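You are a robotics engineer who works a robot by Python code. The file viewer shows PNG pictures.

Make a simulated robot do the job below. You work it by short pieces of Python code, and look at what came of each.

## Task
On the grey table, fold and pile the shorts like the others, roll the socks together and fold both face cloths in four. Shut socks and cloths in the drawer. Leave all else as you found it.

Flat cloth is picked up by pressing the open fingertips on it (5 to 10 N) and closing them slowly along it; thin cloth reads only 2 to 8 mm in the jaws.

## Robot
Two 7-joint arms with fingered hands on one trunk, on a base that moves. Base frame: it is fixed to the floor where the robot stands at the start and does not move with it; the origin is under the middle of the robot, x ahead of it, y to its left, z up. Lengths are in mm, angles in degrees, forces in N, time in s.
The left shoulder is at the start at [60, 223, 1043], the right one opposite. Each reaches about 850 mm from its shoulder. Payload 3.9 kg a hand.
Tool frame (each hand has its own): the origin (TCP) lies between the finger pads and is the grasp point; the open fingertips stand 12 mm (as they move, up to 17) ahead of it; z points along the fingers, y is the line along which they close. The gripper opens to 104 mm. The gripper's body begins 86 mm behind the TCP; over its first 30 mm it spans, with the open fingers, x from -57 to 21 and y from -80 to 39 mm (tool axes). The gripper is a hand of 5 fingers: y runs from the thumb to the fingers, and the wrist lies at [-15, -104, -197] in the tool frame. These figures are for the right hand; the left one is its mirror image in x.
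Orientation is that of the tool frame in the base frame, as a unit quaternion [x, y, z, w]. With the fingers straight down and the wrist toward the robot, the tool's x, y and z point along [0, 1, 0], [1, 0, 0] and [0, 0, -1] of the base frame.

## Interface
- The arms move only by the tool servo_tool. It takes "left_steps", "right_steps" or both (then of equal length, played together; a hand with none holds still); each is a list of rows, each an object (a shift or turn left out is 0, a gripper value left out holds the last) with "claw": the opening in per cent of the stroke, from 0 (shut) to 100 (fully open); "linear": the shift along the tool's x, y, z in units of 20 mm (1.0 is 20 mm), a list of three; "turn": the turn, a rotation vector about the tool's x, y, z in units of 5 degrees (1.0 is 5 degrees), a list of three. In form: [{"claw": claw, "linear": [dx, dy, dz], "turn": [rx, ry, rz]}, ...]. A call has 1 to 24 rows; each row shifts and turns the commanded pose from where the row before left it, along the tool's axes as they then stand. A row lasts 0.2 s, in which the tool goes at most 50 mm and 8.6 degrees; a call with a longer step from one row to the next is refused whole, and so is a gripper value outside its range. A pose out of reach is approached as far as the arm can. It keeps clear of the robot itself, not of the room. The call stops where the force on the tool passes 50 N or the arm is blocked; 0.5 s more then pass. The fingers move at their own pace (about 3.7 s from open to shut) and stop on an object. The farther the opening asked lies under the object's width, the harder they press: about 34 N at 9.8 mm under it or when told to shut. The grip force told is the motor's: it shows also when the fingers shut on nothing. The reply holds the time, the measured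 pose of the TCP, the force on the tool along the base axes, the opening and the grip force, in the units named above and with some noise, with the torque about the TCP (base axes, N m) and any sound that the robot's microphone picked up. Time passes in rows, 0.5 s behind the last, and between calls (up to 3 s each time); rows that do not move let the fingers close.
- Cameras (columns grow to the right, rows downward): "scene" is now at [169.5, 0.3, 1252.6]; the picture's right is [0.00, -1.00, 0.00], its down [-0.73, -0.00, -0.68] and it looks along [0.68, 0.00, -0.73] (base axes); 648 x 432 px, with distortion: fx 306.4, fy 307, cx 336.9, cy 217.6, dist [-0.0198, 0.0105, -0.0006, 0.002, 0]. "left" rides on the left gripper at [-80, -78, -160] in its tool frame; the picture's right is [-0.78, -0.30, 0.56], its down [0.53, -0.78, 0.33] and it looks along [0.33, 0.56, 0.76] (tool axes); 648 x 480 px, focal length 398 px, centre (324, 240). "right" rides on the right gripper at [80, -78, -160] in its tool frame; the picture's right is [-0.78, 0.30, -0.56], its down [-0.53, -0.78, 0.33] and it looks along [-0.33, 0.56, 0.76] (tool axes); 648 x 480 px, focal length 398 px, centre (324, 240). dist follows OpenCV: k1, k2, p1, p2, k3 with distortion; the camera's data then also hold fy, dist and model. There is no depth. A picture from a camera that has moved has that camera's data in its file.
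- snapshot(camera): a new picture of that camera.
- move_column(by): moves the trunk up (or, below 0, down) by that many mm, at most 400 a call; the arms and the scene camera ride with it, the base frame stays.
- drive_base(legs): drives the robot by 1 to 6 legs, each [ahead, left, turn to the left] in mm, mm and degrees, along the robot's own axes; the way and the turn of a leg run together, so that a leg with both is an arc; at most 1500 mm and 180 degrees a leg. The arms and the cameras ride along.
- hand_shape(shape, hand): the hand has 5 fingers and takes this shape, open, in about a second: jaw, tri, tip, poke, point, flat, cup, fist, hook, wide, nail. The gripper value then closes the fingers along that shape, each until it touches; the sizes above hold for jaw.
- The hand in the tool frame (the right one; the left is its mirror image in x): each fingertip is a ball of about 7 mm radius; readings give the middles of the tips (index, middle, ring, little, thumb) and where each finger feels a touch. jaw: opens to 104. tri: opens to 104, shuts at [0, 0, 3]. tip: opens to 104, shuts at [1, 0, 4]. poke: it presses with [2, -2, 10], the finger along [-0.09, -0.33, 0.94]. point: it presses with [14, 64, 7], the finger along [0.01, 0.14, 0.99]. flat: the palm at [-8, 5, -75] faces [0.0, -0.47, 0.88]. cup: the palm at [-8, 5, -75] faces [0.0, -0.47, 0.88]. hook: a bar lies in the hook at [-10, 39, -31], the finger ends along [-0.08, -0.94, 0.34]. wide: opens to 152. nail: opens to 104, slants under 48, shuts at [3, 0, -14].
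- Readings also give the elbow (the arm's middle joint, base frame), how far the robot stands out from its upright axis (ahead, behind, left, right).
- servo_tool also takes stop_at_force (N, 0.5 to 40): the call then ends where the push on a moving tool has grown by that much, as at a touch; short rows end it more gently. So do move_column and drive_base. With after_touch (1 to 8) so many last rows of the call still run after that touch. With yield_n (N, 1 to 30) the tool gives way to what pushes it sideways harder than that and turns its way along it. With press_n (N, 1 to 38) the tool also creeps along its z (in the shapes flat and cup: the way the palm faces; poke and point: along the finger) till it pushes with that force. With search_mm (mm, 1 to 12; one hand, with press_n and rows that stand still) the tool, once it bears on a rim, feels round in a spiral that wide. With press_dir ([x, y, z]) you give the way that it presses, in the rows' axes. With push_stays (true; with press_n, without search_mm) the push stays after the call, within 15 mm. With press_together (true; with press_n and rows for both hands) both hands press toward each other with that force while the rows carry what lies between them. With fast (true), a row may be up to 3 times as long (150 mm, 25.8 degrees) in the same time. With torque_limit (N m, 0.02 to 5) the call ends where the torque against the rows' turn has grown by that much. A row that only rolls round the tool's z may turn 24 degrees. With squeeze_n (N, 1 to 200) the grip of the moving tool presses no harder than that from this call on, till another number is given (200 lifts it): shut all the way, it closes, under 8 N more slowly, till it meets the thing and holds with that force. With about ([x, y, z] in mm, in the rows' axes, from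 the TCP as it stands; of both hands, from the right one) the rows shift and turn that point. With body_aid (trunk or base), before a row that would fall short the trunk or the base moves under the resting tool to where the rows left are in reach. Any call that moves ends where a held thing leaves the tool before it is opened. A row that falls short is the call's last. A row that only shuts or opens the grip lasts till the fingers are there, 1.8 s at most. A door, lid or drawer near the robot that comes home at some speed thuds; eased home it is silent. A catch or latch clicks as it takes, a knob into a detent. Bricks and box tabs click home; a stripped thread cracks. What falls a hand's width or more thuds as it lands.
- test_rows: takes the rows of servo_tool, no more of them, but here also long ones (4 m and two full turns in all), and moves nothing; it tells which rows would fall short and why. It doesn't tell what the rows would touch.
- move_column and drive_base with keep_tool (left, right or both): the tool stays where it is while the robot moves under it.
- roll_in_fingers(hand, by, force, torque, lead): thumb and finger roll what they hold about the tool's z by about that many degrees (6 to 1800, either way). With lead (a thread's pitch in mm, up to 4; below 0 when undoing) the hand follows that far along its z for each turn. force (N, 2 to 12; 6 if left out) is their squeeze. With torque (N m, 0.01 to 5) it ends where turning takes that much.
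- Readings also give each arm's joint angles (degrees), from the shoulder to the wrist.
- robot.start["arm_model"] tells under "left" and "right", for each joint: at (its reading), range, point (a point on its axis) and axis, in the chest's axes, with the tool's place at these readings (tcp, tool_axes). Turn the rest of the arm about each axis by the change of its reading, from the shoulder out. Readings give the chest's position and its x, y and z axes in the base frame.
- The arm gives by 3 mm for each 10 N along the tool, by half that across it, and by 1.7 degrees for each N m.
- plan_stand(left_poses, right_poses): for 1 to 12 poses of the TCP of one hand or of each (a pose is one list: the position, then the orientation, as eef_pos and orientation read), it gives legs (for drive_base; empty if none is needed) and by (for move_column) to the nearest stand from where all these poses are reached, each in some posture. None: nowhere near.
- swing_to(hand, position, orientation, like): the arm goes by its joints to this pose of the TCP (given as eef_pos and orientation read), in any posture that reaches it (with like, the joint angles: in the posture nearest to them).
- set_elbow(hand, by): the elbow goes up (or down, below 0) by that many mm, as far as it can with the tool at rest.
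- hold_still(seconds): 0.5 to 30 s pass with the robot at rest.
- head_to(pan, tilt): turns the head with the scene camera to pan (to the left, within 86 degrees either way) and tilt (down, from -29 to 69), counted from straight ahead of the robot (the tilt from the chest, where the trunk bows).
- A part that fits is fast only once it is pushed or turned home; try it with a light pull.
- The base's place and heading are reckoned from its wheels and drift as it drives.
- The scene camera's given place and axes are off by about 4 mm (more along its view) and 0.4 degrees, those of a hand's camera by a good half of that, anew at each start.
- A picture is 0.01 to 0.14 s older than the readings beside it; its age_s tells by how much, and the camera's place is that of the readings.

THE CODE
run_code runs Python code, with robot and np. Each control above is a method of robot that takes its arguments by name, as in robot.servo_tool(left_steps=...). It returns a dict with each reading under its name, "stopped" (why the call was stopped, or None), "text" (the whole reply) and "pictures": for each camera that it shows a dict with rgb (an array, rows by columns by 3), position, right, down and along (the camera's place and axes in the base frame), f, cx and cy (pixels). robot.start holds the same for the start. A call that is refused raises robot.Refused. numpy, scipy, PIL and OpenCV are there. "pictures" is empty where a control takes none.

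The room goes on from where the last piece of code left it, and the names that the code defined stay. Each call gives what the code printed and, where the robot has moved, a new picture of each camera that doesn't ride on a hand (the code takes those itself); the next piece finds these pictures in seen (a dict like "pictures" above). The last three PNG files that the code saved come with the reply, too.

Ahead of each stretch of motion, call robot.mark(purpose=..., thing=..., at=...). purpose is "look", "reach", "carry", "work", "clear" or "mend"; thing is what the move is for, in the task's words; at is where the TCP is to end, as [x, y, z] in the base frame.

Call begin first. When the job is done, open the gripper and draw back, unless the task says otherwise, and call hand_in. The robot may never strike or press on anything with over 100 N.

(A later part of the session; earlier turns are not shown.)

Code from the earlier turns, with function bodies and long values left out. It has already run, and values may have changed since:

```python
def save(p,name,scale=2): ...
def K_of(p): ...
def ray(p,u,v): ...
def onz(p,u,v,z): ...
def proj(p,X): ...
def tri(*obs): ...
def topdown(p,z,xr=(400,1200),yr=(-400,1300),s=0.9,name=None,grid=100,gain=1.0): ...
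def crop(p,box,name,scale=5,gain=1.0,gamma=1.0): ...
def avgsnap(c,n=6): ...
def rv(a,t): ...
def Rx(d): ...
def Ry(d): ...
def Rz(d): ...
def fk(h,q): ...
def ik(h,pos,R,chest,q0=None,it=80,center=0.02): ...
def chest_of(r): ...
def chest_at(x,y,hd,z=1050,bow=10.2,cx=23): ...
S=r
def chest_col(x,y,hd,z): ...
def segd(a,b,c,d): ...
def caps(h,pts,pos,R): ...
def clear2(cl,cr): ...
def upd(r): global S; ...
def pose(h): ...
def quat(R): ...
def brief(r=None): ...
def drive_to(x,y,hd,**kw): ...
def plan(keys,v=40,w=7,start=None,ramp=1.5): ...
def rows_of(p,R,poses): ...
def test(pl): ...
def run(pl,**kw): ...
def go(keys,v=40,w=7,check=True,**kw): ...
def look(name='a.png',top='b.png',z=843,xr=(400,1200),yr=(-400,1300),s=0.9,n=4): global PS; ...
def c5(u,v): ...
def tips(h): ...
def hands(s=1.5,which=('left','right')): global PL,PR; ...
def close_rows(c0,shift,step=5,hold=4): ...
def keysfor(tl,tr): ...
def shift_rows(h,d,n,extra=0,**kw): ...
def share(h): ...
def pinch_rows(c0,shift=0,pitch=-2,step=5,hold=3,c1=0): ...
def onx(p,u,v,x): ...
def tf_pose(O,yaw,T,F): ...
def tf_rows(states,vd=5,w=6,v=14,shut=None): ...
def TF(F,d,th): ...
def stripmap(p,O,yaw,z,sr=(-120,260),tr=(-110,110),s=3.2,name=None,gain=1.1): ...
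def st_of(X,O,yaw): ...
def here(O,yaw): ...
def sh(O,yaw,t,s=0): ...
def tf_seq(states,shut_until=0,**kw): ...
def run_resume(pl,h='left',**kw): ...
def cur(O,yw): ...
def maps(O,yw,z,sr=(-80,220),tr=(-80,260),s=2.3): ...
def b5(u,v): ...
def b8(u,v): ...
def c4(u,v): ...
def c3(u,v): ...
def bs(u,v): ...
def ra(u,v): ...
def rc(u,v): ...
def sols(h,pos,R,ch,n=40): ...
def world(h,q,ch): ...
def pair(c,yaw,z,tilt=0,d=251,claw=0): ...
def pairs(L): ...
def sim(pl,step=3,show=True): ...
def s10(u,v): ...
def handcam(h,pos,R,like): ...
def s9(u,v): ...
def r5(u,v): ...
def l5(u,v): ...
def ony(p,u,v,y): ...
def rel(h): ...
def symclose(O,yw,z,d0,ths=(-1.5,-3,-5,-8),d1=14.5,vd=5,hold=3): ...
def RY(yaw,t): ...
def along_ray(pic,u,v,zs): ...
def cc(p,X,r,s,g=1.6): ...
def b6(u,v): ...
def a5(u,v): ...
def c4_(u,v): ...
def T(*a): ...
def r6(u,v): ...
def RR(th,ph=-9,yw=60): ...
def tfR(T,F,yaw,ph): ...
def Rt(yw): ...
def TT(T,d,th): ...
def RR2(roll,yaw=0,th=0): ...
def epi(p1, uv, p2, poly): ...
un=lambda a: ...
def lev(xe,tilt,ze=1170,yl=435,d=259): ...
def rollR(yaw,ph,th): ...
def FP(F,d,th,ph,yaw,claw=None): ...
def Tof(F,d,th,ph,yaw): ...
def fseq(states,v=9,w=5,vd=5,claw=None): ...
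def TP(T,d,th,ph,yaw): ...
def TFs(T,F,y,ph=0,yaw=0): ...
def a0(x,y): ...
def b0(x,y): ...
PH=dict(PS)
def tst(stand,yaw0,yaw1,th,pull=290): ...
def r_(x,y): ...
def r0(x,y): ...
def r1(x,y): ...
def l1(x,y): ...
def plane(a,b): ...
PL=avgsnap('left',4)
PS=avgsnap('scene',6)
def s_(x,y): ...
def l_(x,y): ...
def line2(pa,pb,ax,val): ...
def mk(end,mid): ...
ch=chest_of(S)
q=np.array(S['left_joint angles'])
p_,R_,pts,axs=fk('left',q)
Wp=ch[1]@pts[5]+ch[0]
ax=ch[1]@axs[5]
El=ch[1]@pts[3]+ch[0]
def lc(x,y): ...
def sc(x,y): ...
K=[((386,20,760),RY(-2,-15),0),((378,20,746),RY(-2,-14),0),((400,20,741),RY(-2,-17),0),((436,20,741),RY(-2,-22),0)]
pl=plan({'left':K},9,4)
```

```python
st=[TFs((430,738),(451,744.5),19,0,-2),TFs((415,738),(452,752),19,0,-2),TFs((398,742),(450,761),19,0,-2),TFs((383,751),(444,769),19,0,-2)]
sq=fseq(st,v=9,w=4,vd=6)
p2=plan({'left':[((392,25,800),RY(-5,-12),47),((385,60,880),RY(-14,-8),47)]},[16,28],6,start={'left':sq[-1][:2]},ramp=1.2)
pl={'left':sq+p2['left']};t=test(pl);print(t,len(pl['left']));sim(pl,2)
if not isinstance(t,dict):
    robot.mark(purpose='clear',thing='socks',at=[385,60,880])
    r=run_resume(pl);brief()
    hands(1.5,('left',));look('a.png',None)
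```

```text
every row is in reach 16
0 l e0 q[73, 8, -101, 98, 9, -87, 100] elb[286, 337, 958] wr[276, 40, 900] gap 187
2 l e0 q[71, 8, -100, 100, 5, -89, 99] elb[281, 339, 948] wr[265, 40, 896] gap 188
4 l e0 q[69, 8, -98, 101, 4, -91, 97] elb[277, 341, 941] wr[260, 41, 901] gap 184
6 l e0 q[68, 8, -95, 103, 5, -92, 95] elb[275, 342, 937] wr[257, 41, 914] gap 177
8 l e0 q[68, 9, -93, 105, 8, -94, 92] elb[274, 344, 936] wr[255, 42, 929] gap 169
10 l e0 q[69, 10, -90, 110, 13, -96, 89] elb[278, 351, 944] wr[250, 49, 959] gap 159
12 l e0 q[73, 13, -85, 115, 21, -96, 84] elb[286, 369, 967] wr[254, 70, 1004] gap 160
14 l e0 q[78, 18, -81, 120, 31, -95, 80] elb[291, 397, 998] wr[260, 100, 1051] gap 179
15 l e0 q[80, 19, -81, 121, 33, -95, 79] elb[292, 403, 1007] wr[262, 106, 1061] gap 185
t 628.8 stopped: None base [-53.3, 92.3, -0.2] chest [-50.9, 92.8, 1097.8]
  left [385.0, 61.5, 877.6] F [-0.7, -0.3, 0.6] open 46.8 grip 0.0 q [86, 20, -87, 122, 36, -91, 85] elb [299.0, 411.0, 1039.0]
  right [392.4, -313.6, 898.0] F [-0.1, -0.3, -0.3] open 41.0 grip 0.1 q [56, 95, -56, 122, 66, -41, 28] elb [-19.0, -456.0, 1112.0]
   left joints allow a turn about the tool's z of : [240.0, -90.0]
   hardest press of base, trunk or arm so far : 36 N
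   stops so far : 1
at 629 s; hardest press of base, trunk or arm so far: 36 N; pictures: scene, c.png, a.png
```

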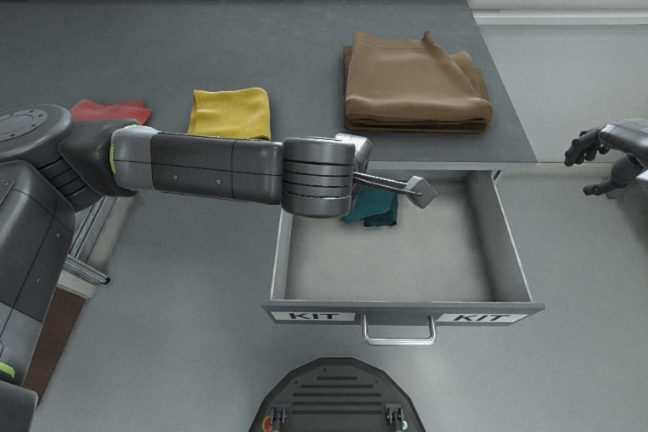

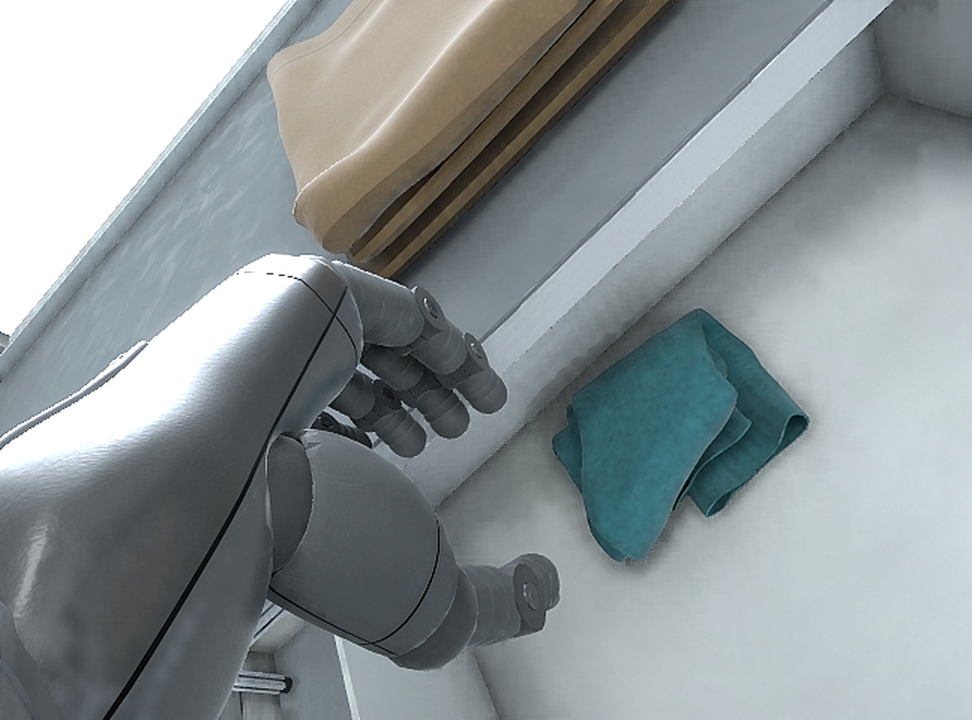

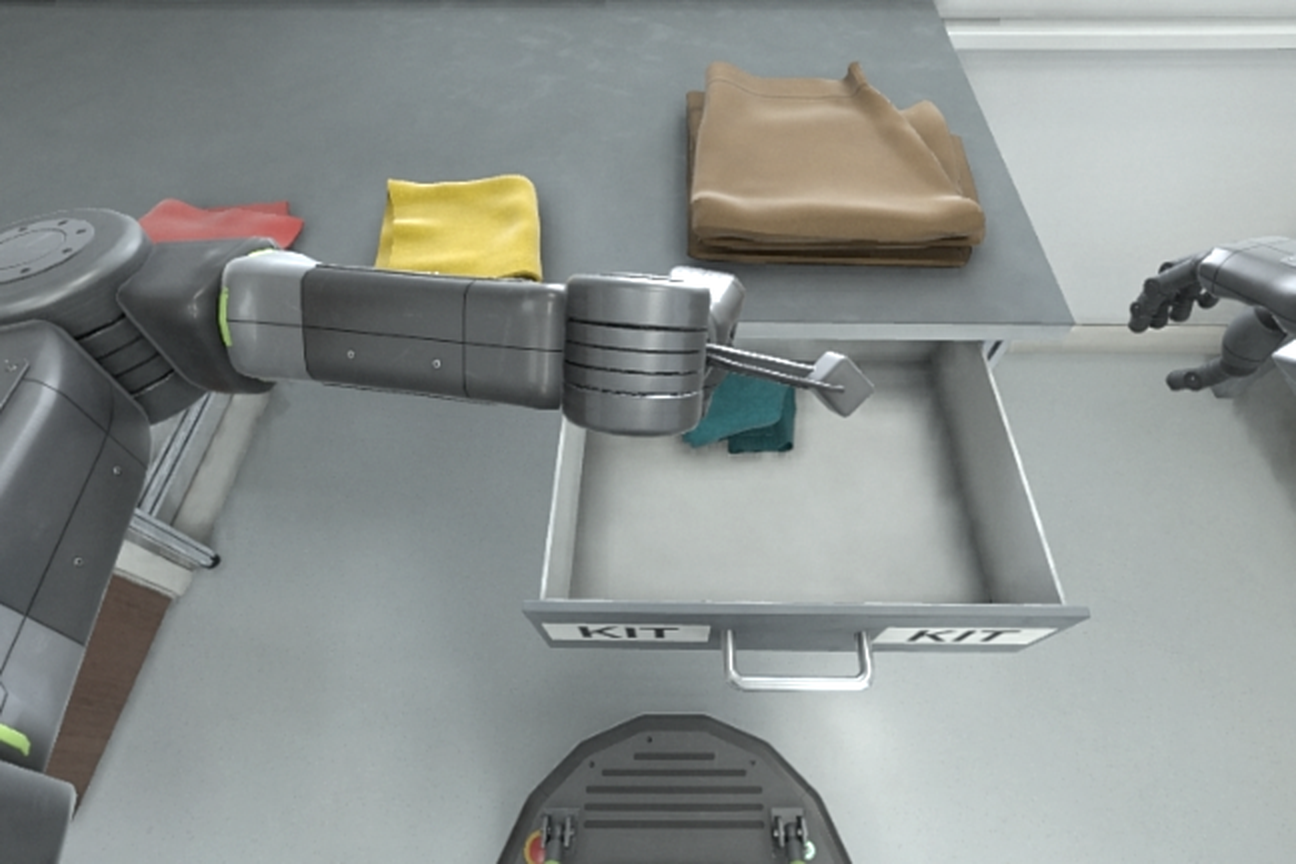

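```python
PL=avgsnap('left',4);crop(PL,(340,180,570,400),'c.png',4.5,1.6,0.75)
topdown(PL,722,(350,540),(-90,130),4.5,name='b.png',gain=1.6,grid=20);crop(PS,(330,170,410,235),'a.png',11,1.7,0.75)
```

```text
at 629 s; hardest press of base, trunk or arm so far: 36 N; pictures: c.png, b.png, a.png
```

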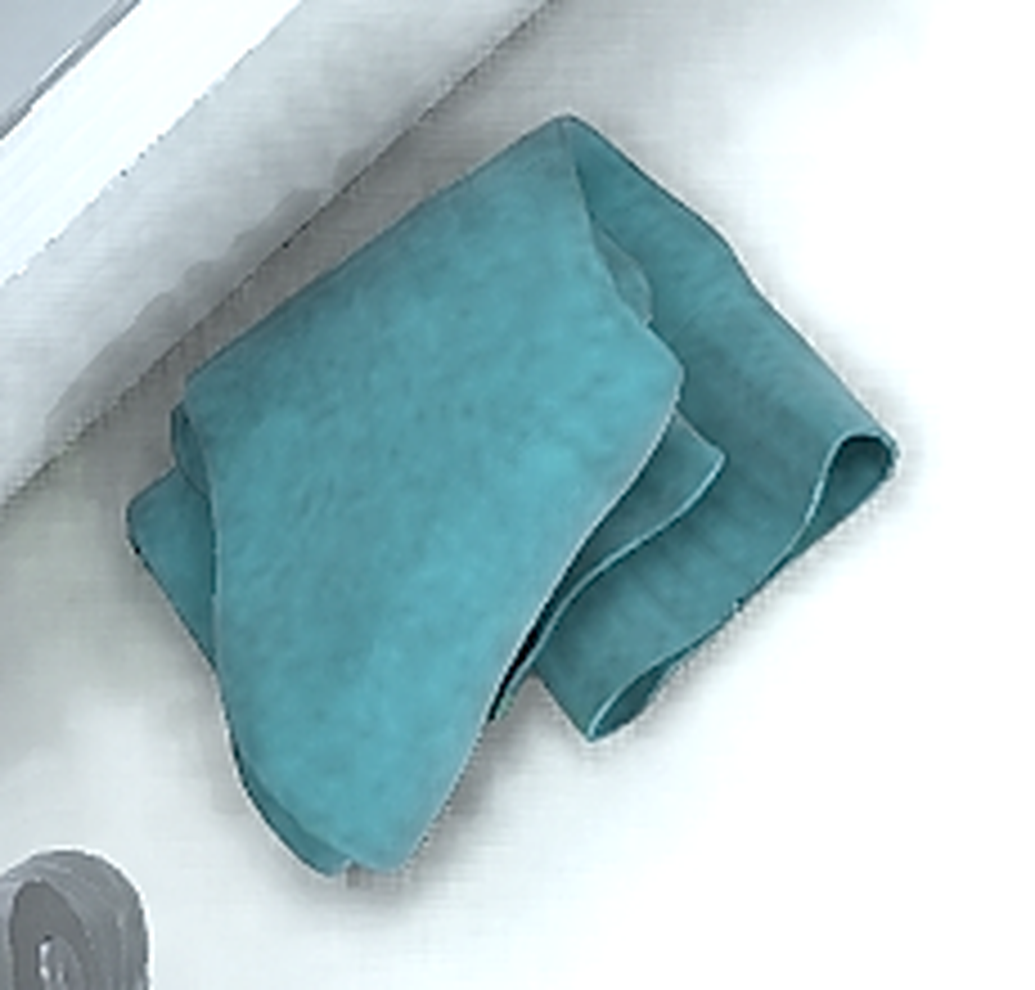

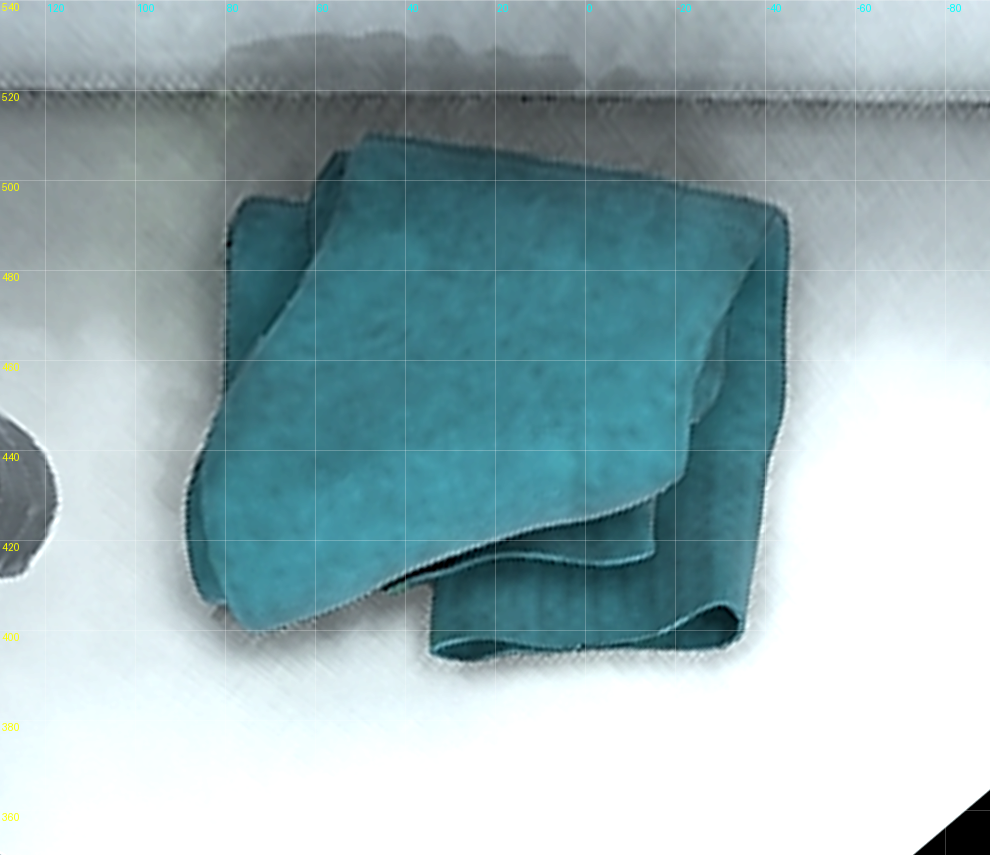

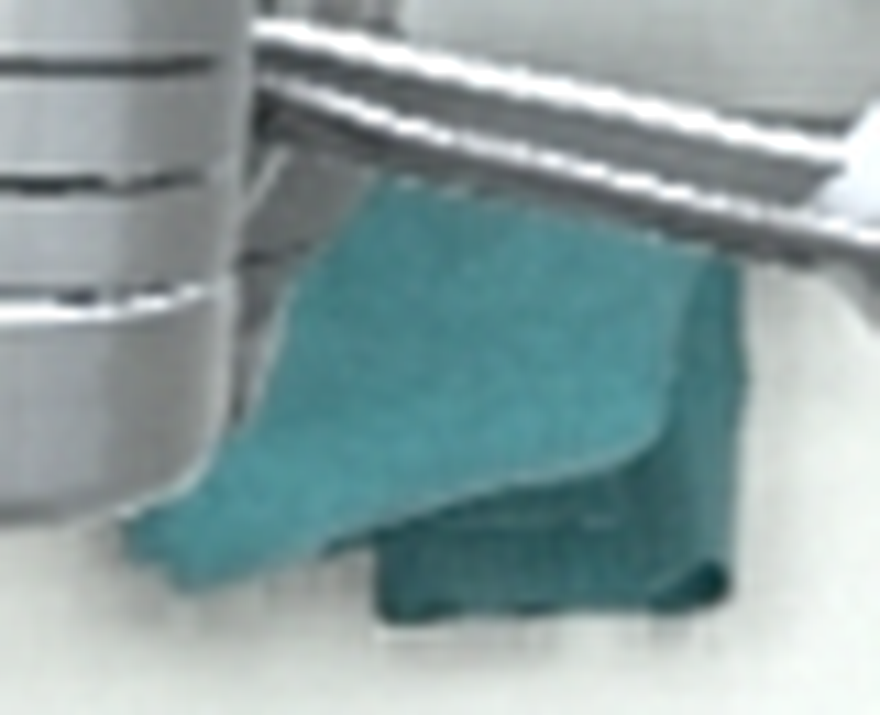

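```python
topdown(P_s:=dict(PH),865,(430,700),(180,700),2.2,name='a.png',gain=1.5,grid=50)
def sc(x,y): return (PS,x/2-.25,y/2-.25)
for nm,uv,z in [('Y fold near',(541,283),865),('Y fold far',(533,185),865),('Y far-left',(388,180),866),('Y near-left top',(391,300),862),('Y left low',(373,278),856),('R fold right',(233,335),858),('R fold left',(88,318),860),('R far-left',(165,200),866),('R far-right',(303,220),862)]:
    print(nm,onz(*sc(*uv),z).round())
ch=chest_of(S);q0=np.array(S['left_joint angles'])
for ph,th in [(0,25),(0,45),(10,25),(10,45),(15,45),(20,45)]:
    R_=rollR(-96,ph,th);q,e,pts=ik('left',(555,235,875),R_,ch,np.array([70,30,-75,60,100,-65,-70.]),center=0.003);print(ph,th,R_[:,2].round(2),q.round(),round(e),pts[3].round(),pts[5].round())
```

```text
Y fold near [500. 219. 865.]
Y fold far [648. 244. 865.]
Y far-left [658. 405. 866.]
Y near-left top [482. 361. 862.]
Y left low [518. 390. 856.]
R fold right [444. 502. 858.]
R fold left [464. 647. 860.]
R far-left [627. 641. 866.]
R far-right [598. 483. 862.]
0 25 [ 0.04  0.42 -0.91] [ 93.  17. -81.  50.  94. -88. -63.] 0 [ 307.  392. 1080.] [ 571.  245. 1098.]
0 45 [ 0.07  0.7  -0.71] [ 96.   9. -91.  47.  84. -93. -57.] 0 [ 315.  343. 1093.] [ 563.  168. 1088.]
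10 25 [ 0.2   0.4  -0.89] [ 92.  25. -81.  67.  88. -80. -56.] 0 [ 294.  434. 1075.] [ 532.  249. 1097.]
10 45 [ 0.2   0.69 -0.7 ] [ 96.  16. -91.  64.  78. -87. -47.] 0 [ 309.  384. 1093.] [ 526.  172. 1088.]
15 45 [ 0.26  0.68 -0.68] [ 96.  19. -91.  70.  74. -84. -42.] 0 [ 305.  400. 1093.] [ 508.  174. 1085.]
20 45 [ 0.31  0.68 -0.66] [ 96.  21. -92.  76.  69. -82. -37.] 0 [ 301.  413. 1091.] [ 490.  176. 1081.]
at 629 s; hardest press of base, trunk or arm so far: 36 N; pictures: a.png
```

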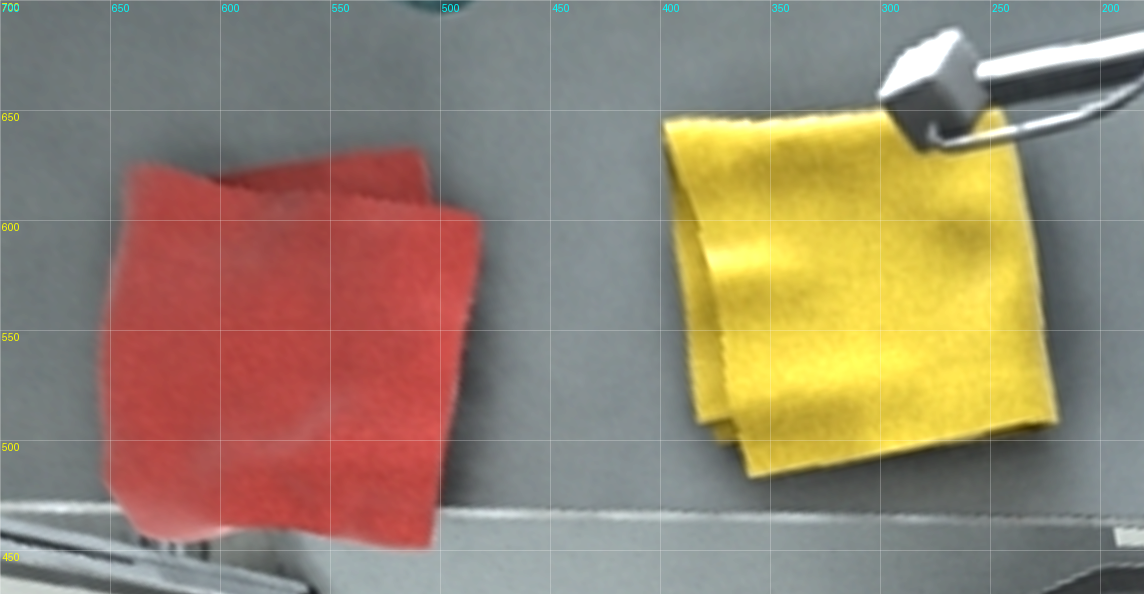

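```python
pre=FP(*TFs((418,856),(448,906),570,0,3))
print(pre[0].round(),pre[2])
K=[((372,200,915),RY(-12,-20),47),((385,420,915),RY(-2,-45),45),pre]
pl=plan({'left':K},[40,42,30],7);print(test(pl),len(pl['left']))
fin=FP(*TFs((478,866),(486,886),570,0,3));pl2={'left':pl['left']+[fin]};print(test(pl2));sim(pl2,2)
```

```text
[430. 569. 883.] 42.12453745043558
{'left hand would fall short': 'row 5, 6, 7, 8, 9, 10 (row 5: joint 4 at its end (1 is at the shoulder); short by 24.0 mm and 3.0 degrees; another posture of the arm reaches the last pose; with body_aid the robot looks for a place from which the rows are in reach)'} 16
{'left hand would fall short': 'row 5, 6, 7, 8, 9, 10, 11, 12, 13, 14, 15, 16 (row 5: joint 4 at its end (1 is at the shoulder); short by 24.0 mm and 3.0 degrees; another posture of the arm reaches the last pose; with body_aid the robot looks for a place from which the rows are in reach)'}
0 l e0 q[87, 23, -88, 124, 36, -90, 85] elb[294, 422, 1043] wr[256, 122, 1060] gap 200
2 l e0 q[88, 37, -88, 137, 31, -89, 86] elb[259, 496, 1057] wr[228, 195, 1070] gap 255
4 l e30 q[85, 55, -88, 142, 21, -81, 83] elb[188, 573, 1055] wr[225, 272, 1054] gap 317
6 l e57 q[79, 76, -91, 142, 4, -64, 86] elb[85, 628, 1066] wr[216, 359, 1020] gap 330
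8 l e18 q[68, 92, -89, 142, -20, -50, 102] elb[-1, 643, 1090] wr[182, 422, 992] gap 330
10 l e0 q[65, 98, -92, 136, -43, -45, 122] elb[-34, 643, 1109] wr[174, 473, 969] gap 330
12 l e0 q[64, 99, -95, 126, -59, -45, 139] elb[-36, 642, 1109] wr[184, 522, 940] gap 330
14 l e0 q[62, 95, -97, 113, -70, -51, 153] elb[-16, 644, 1096] wr[203, 566, 902] gap 330
16 l e0 q[60, 82, -96, 98, -76, -61, 159] elb[39, 637, 1055] wr[256, 573, 853] gap 330
at 629 s; hardest press of base, trunk or arm so far: 36 N; pictures: scene
```

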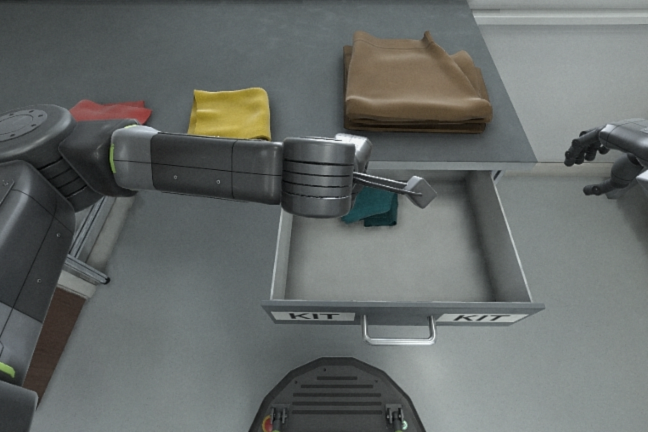

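```python
ch=chest_of(S)
for q,el in sorted(sols('left',fin[0],fin[1],ch,60),key=lambda a:a[1][2]): print(q.round().astype(int).tolist(),el.round())
K=[((450,200,935),RY(-15,-12),47),((470,400,945),RY(-8,-28),45),((445,530,915),RY(0,-48),43),pre]
pl=plan({'left':K},[40,42,36,24],7);print(test(pl),len(pl['left']))
pl2={'left':pl['left']+[fin]};print(test(pl2));sim(pl2,3)
```

```text
[19, 2, 50, 98, 86, -47, -79] [ 72. 345. 778.]
[6, 17, 34, 98, 105, -26, -82] [  3. 421. 784.]
[3, 22, 29, 98, -65, 20, 92] [-12. 446. 793.]
[38, -8, 72, 98, 70, -70, -85] [165. 286. 819.]
[-3, 33, 20, 98, -16, 11, 53] [-37. 501. 825.]
[-6, 40, 15, 98, -153, -11, -165] [-44. 529. 847.]
[-6, 40, 15, 98, 32, 12, 10] [-44. 533. 850.]
[-7, 45, 11, 98, 52, 16, -6] [-46. 551. 869.]
[-9, 58, 0, 98, 78, 28, -22] [-38. 594. 923.]
[67, -9, 104, 98, 47, -96, -101] [269. 279. 928.]
[-7, 68, -10, 98, -92, -38, 156] [-22. 617. 965.]
[-1, 74, -23, 98, 94, 46, -24] [ -5. 629. 997.]
[14, 80, -43, 98, 99, 53, -23] [  14.  635. 1024.]
[22, 81, -54, 98, -80, -55, 157] [  20.  636. 1033.]
[55, 82, -91, 98, 104, 60, -21] [  37.  637. 1053.]
[76, 82, -115, 98, -74, -63, 160] [  48.  637. 1065.]
[84, 81, -123, 98, 107, 64, -20] [  53.  636. 1069.]
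every row is in reach 17
every row is in reach
0 l e0 q[87, 22, -87, 122, 37, -89, 84] elb[295, 420, 1045] wr[267, 119, 1063] gap 198
3 l e0 q[91, 40, -83, 123, 44, -77, 71] elb[251, 511, 1074] wr[309, 215, 1101] gap 297
6 l e0 q[88, 62, -80, 127, 41, -63, 63] elb[162, 593, 1074] wr[307, 328, 1095] gap 330
9 l e0 q[82, 81, -79, 125, 33, -42, 62] elb[58, 636, 1081] wr[289, 440, 1070] gap 330
12 l e0 q[71, 95, -85, 122, -21, -27, 108] elb[-16, 644, 1100] wr[245, 522, 1003] gap 330
15 l e0 q[67, 94, -100, 112, -70, -48, 153] elb[-17, 644, 1095] wr[209, 570, 907] gap 330
17 l e0 q[63, 82, -100, 98, -76, -61, 159] elb[41, 637, 1057] wr[256, 573, 853] gap 330
at 629 s; hardest press of base, trunk or arm so far: 36 N; pictures: scene
```

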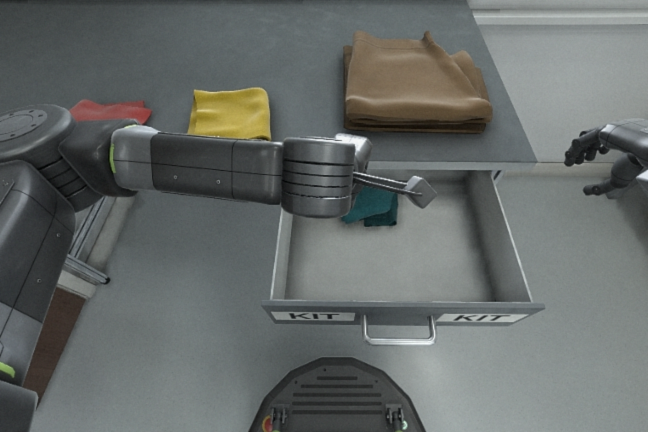

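```python
robot.mark(purpose='reach',thing='red face cloth',at=[480,570,876])
r=run(pl);brief();print(tips('left').round())
hands(1.5,('left',));look('a.png',None)
```

```text
t 632.7 stopped: None base [-53.3, 92.3, -0.2] chest [-51.4, 94.9, 1095.4]
  left [426.9, 571.3, 884.4] F [-0.6, -0.1, 1.8] open 44.3 grip 0.0 q [69, 95, -104, 112, -72, -51, 154] elb [-17.0, 646.0, 1091.0]
  right [391.4, -312.5, 899.0] F [0.1, -0.3, 0.0] open 41.0 grip 0.1 q [57, 96, -56, 122, 67, -41, 27] elb [-19.0, -456.0, 1110.0]
   left joints allow a turn about the tool's z of : [50.0, -80.0]
   hardest press of base, trunk or arm so far : 36 N
   stops so far : 1
[[446. 565. 907.]
 [444. 583. 908.]
 [441. 600. 910.]
 [431. 614. 919.]
 [414. 571. 857.]]
at 633 s; hardest press of base, trunk or arm so far: 36 N; pictures: scene, c.png, a.png
```

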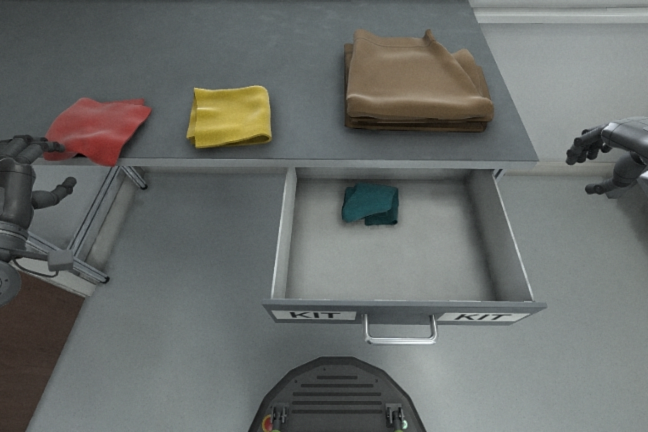

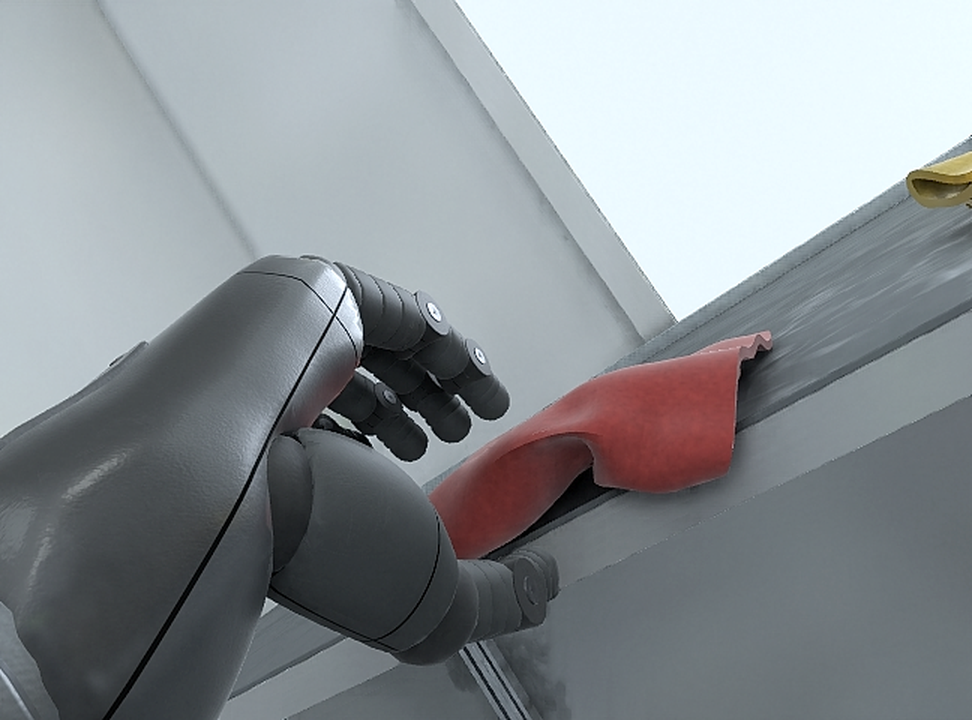

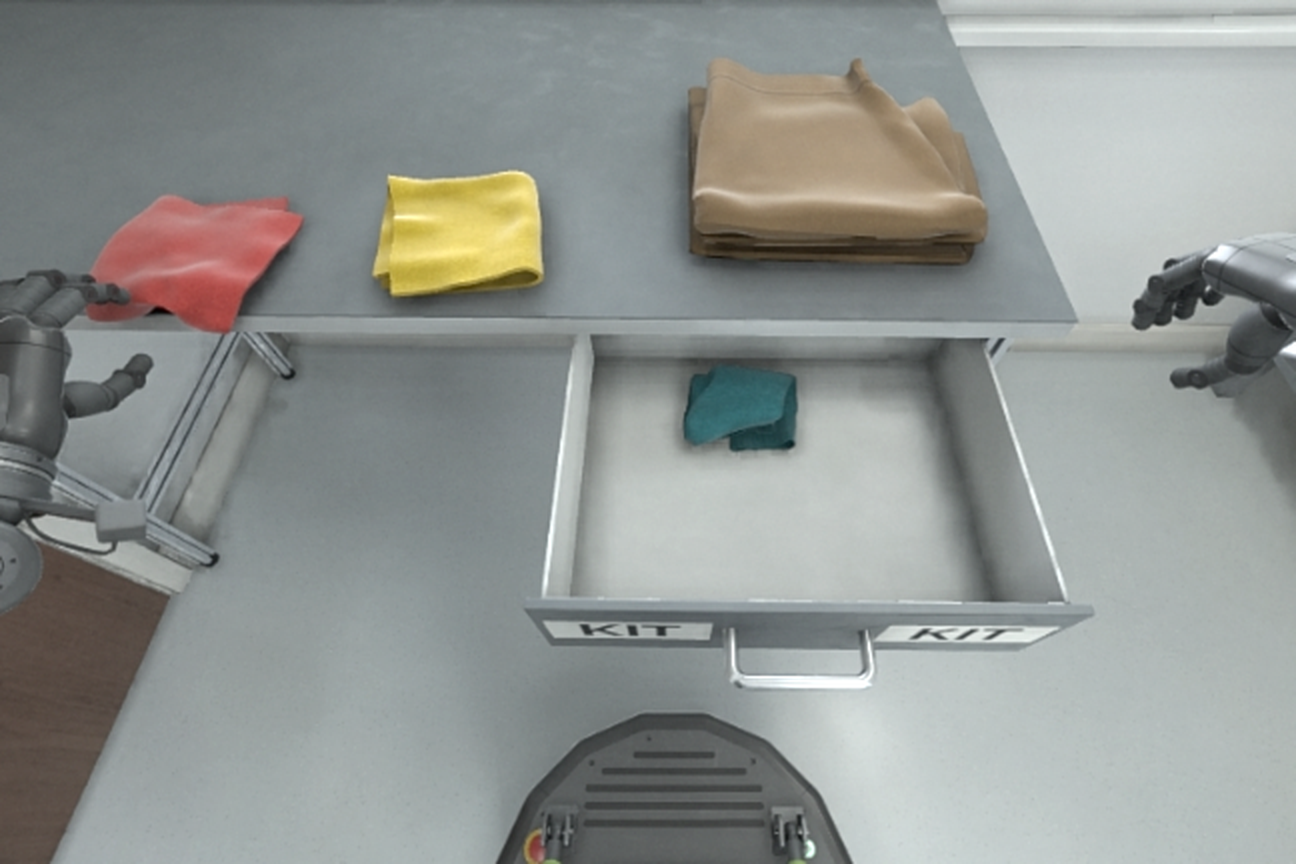

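```python
PL=avgsnap('left',4);crop(PL,(270,200,540,400),'c.png',4.5,1.6,0.8);crop(PS,(35,90,160,175),'a.png',9,1.5,0.8)
def lc(x,y): return (PL,x/1.5-.2,y/1.5-.2)
def sc(x,y): return (PS,x/2-.25,y/2-.25)
print('edge',onz(*lc(740,428),853).round(),onz(*lc(970,310),853).round(),onz(*lc(540,528),853).round(),'scene',onz(*sc(300,317),853).round(),onz(*sc(160,317),853).round())
lipS=[sc(*a)[1:] for a in [(100,322),(130,318),(150,311),(165,310),(180,318),(200,328),(230,331)]]
for a in [(500,465),(530,442),(560,433),(590,440)]: print(a,epi(PL,lc(*a)[1:],PS,lipS))
print('corner R',tri(lc(730,470),sc(231,331)))
for X in [(455,560,870),(455,575,870),(455,590,870),(470,575,865)]: print(X,((proj(PL,X)[0]-[270,200])*4.5).round(),((proj(PS,X)[0]-[35,90])*9).round())
```

```text
edge [459. 506. 853.] [454. 438. 853.] [468. 592. 853.] scene [465. 448. 853.] [466. 583. 853.]
(500, 465) (array([435.9, 575.2, 884.7]), np.float64(0.02))
(530, 442) (array([440.6, 563.3, 885.7]), np.float64(0.04))
(560, 433) (array([447.1, 554.9, 882.5]), np.float64(0.01))
(590, 440) (array([449.3, 548. , 875.1]), np.float64(0.04))
corner R (array([456.4, 516.4, 843.6]), [0.5, 0.5])
(455, 560, 870) [505. 491.] [432. 599.]
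(455, 575, 870) [406. 549.] [359. 599.]
(455, 590, 870) [311. 603.] [286. 599.]
(470, 575, 865) [460. 543.] [408. 562.]
at 633 s; hardest press of base, trunk or arm so far: 36 N; pictures: c.png, a.png
```

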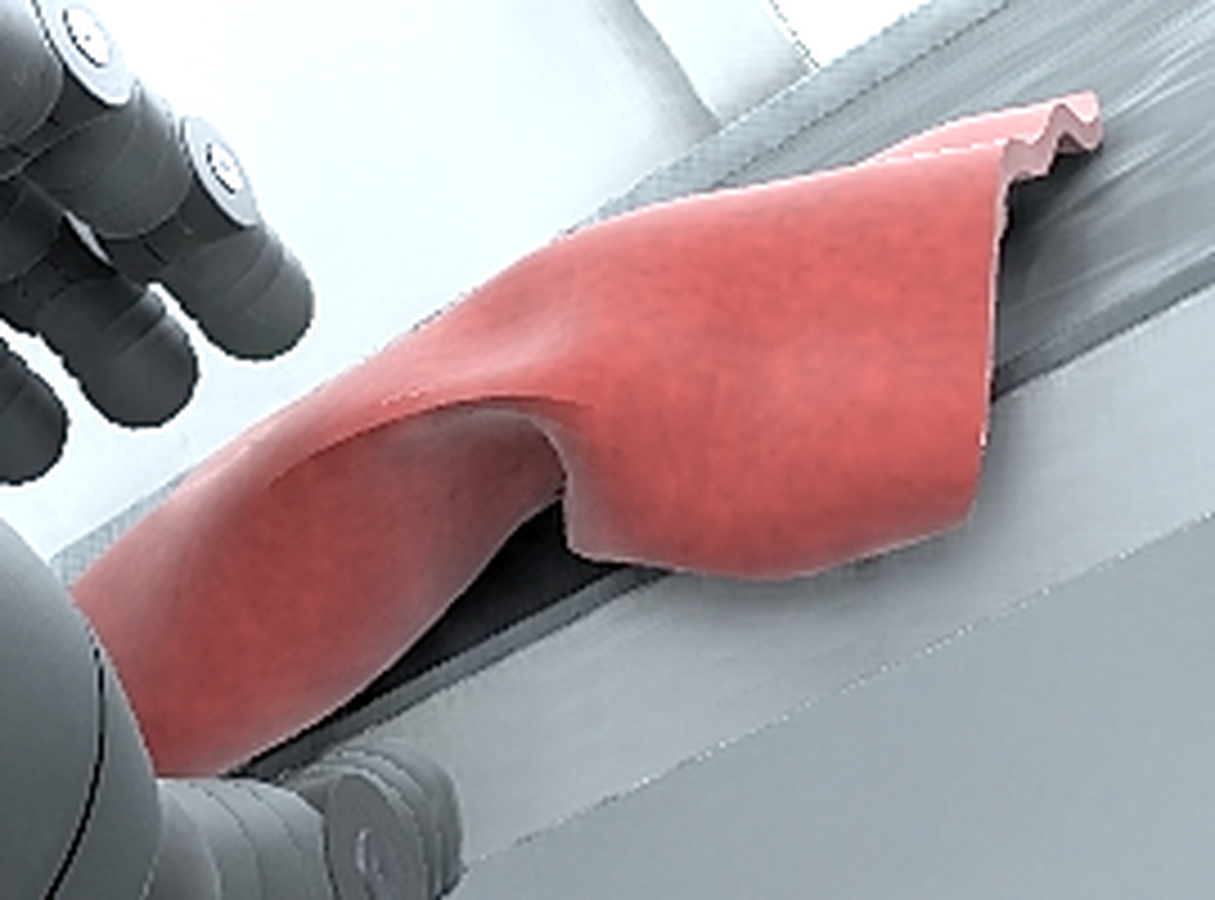

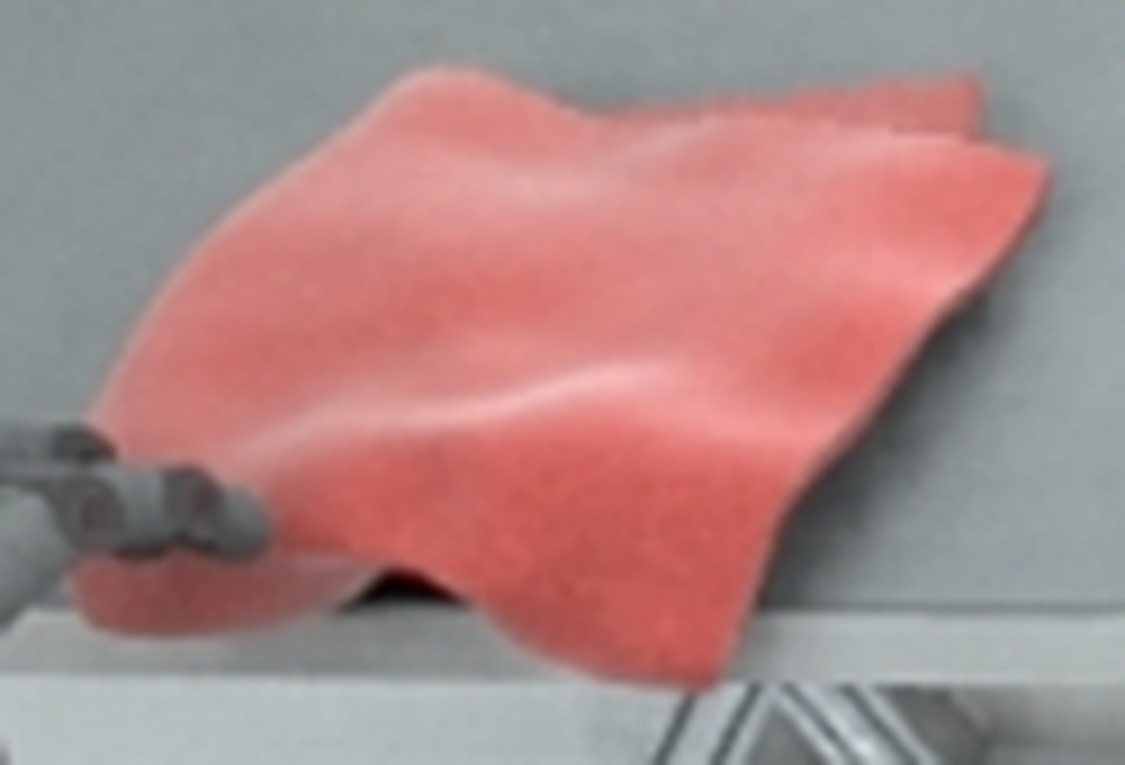

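```python
def lc(x,y): return (PL,270+x/4.5-.4,200+y/4.5-.4)
def sc(x,y): return (PS,35+x/9-.45,90+y/9-.45)
print(tri(lc(490,400),sc(390,562)),tri(lc(570,545),sc(470,600)))
c=TFs((414,857),(445,907),571.5,0,3)
st=[c,TFs((452,863),(473,906),568,0,2),TFs((478,868),(492,899),567,0,2),TFs((479,868.5),(489,889),567,0,2)]
sq=fseq(st,v=11,w=4,vd=5);sq+=[(sq[-1][0],sq[-1][1],0)]*3
t=test({'left':sq});print(t,len(sq),[np.round(s[1:3]).tolist() for s in st])
if not isinstance(t,dict):
    r=run_resume({'left':sq},squeeze_n=14);brief();print(tips('left').round())
    PL=avgsnap('left',2);crop(PL,(230,170,560,420),'c.png',3.6,1.5,0.8);PS=avgsnap('scene',4);crop(PS,(25,80,160,185),'a.png',8,1.5,0.8)
```

```text
(array([453.7, 556.9, 882.1]), [2.5, 2.5]) (array([463.9, 561.5, 860.5]), [1.5, 1.5])
every row is in reach 13 [[59.0, -58.0], [48.0, -64.0], [34.0, -66.0], [23.0, -64.0]]
t 636.6 stopped: None base [-53.3, 92.3, -0.2] chest [-52.0, 95.0, 1098.1]
  left [481.5, 565.8, 880.6] F [-0.8, 0.5, 2.7] open 6.5 grip 13.7 q [73, 84, -107, 101, -74, -55, 158] elb [36.0, 641.0, 1068.0]
  right [391.7, -312.5, 898.8] F [0.0, 0.0, -0.1] open 41.0 grip 0.0 q [56, 95, -56, 122, 66, -41, 28] elb [-19.0, -456.0, 1112.0]
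   left_mean force : [-0.9, 0.32, 2.43]
   right_mean force : [0.05, -0.25, -0.14]
   left joints allow a turn about the tool's z of : [60.0, -190.0]
   hardest press of base, trunk or arm so far : 36 N
   stops so far : 1
[[490. 561. 888.]
 [489. 578. 888.]
 [484. 593. 886.]
 [473. 607. 892.]
 [479. 566. 872.]]
at 637 s; hardest press of base, trunk or arm so far: 36 N; pictures: scene, c.png, a.png
```

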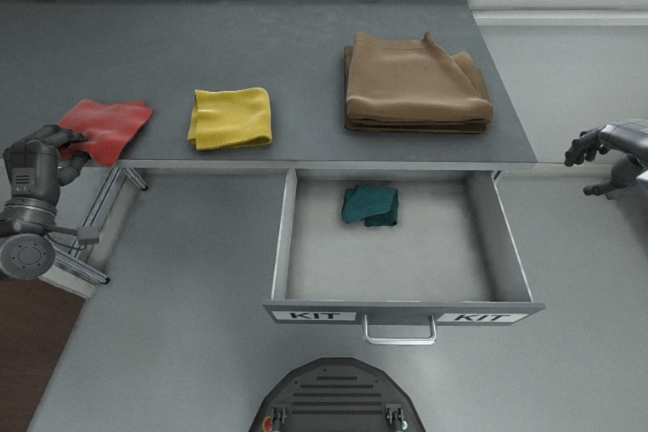

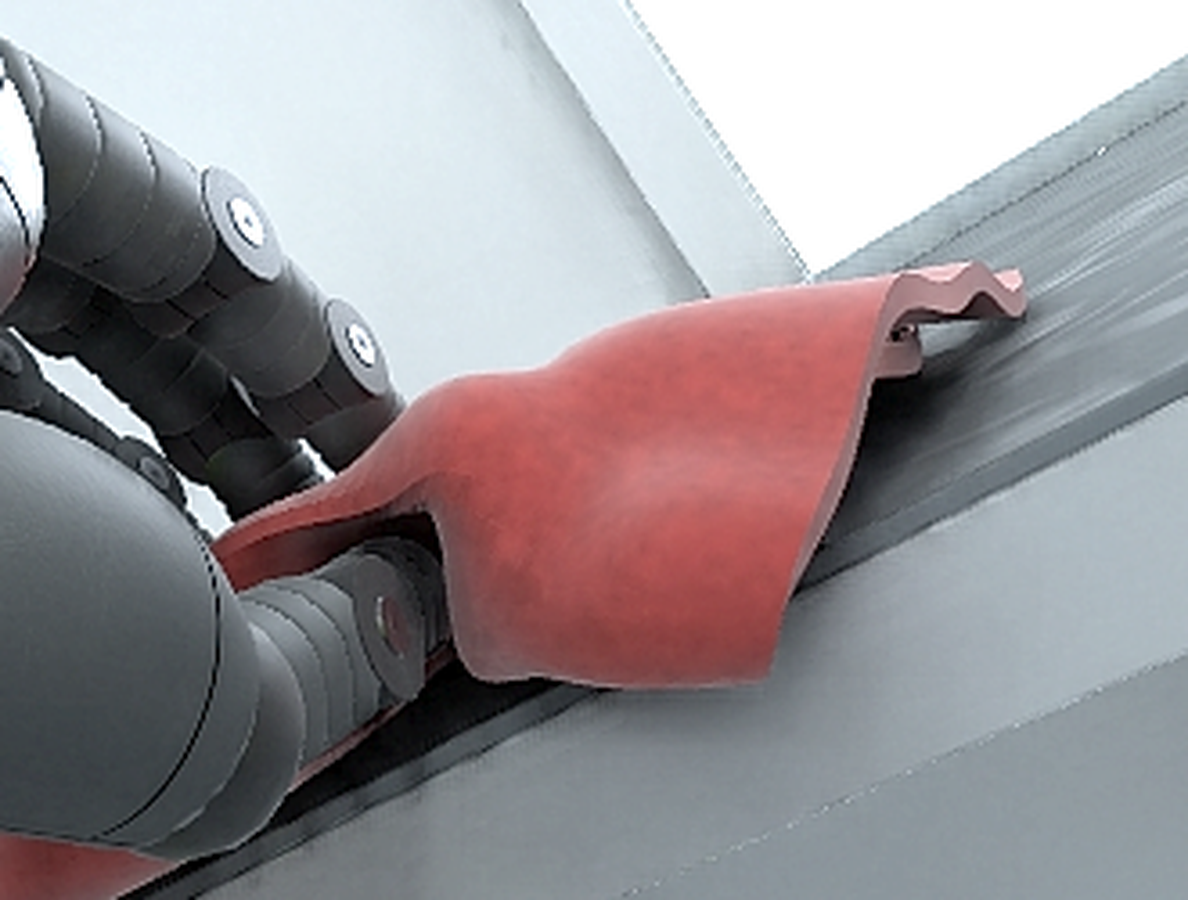

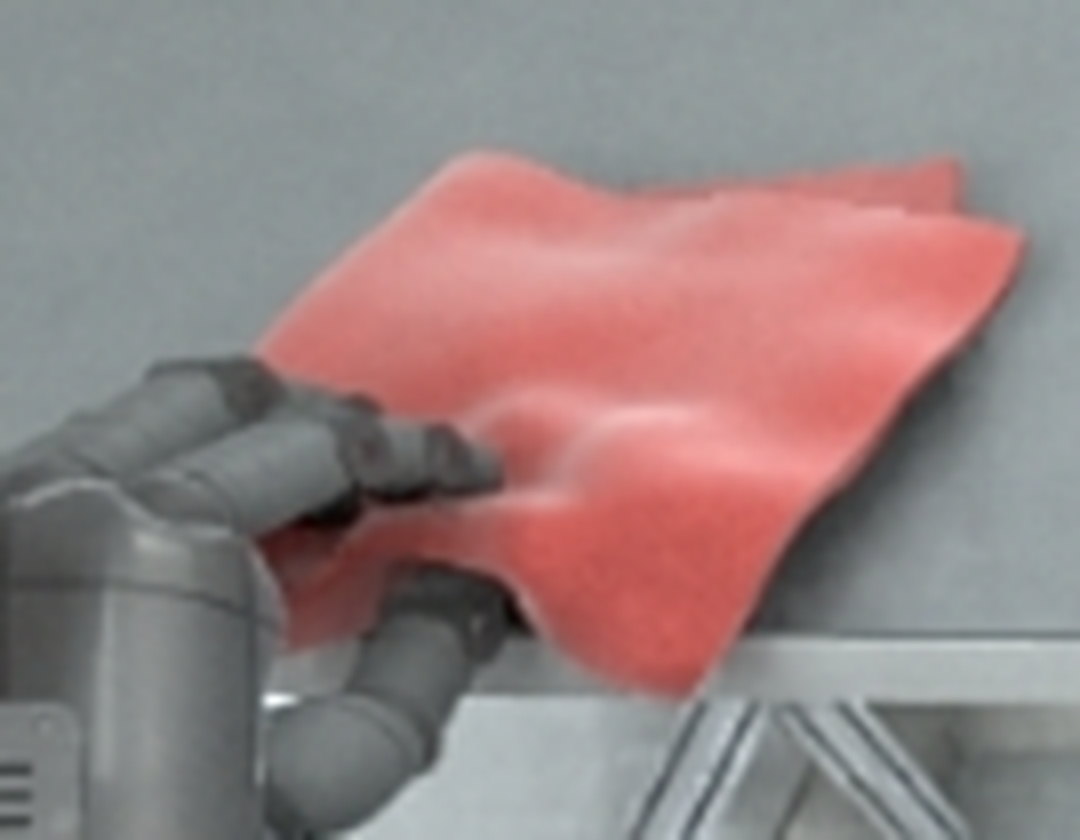

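```python
K=[((489,563,915),RY(0,-55),0),((520,540,980),RY(-10,-30),0),((500,455,1040),RY(-38,-10),0)]
pl=plan({'left':K},[14,20,24],6,ramp=2);t=test(pl);print(t,len(pl['left']));sim(pl,4)
if not isinstance(t,dict):
    robot.mark(purpose='carry',thing='red face cloth',at=[500,455,1040])
    r=run(pl);brief()
    hands(1.5,('left',));look('a.png',None);crop(PS,(30,10,200,170),'b.png',6,1.5,0.8)
```

```text
every row is in reach 15
0 l e0 q[71, 85, -105, 101, -73, -53, 157] elb[32, 642, 1069] wr[258, 574, 879] gap 330
4 l e0 q[78, 91, -90, 106, -48, -18, 135] elb[3, 645, 1089] wr[284, 585, 993] gap 330
8 l e0 q[92, 83, -81, 96, 91, -31, -2] elb[48, 640, 1093] wr[346, 590, 1118] gap 330
12 l e0 q[98, 72, -74, 87, 105, -60, -20] elb[109, 622, 1104] wr[392, 566, 1199] gap 330
14 l e0 q[100, 69, -72, 85, 106, -67, -21] elb[125, 615, 1108] wr[401, 551, 1216] gap 330
t 642.2 stopped: None base [-53.3, 92.3, -0.2] chest [-51.2, 94.7, 1097.8]
  left [501.3, 454.3, 1039.8] F [-0.8, 0.2, 0.2] open 6.5 grip 13.9 q [-22, 127, 18, 86, -23, 41, 132] elb [103.0, 576.0, 1262.0]
  right [392.2, -312.7, 898.5] F [0.0, -0.1, 0.1] open 41.0 grip 0.0 q [56, 95, -56, 122, 66, -41, 28] elb [-19.0, -456.0, 1112.0]
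   left joints allow a turn about the tool's z of : [80.0, -30.0]
   hardest press of base, trunk or arm so far : 36 N
   stops so far : 1
at 644 s; hardest press of base, trunk or arm so far: 36 N; pictures: scene, c.png, a.png, b.png
```

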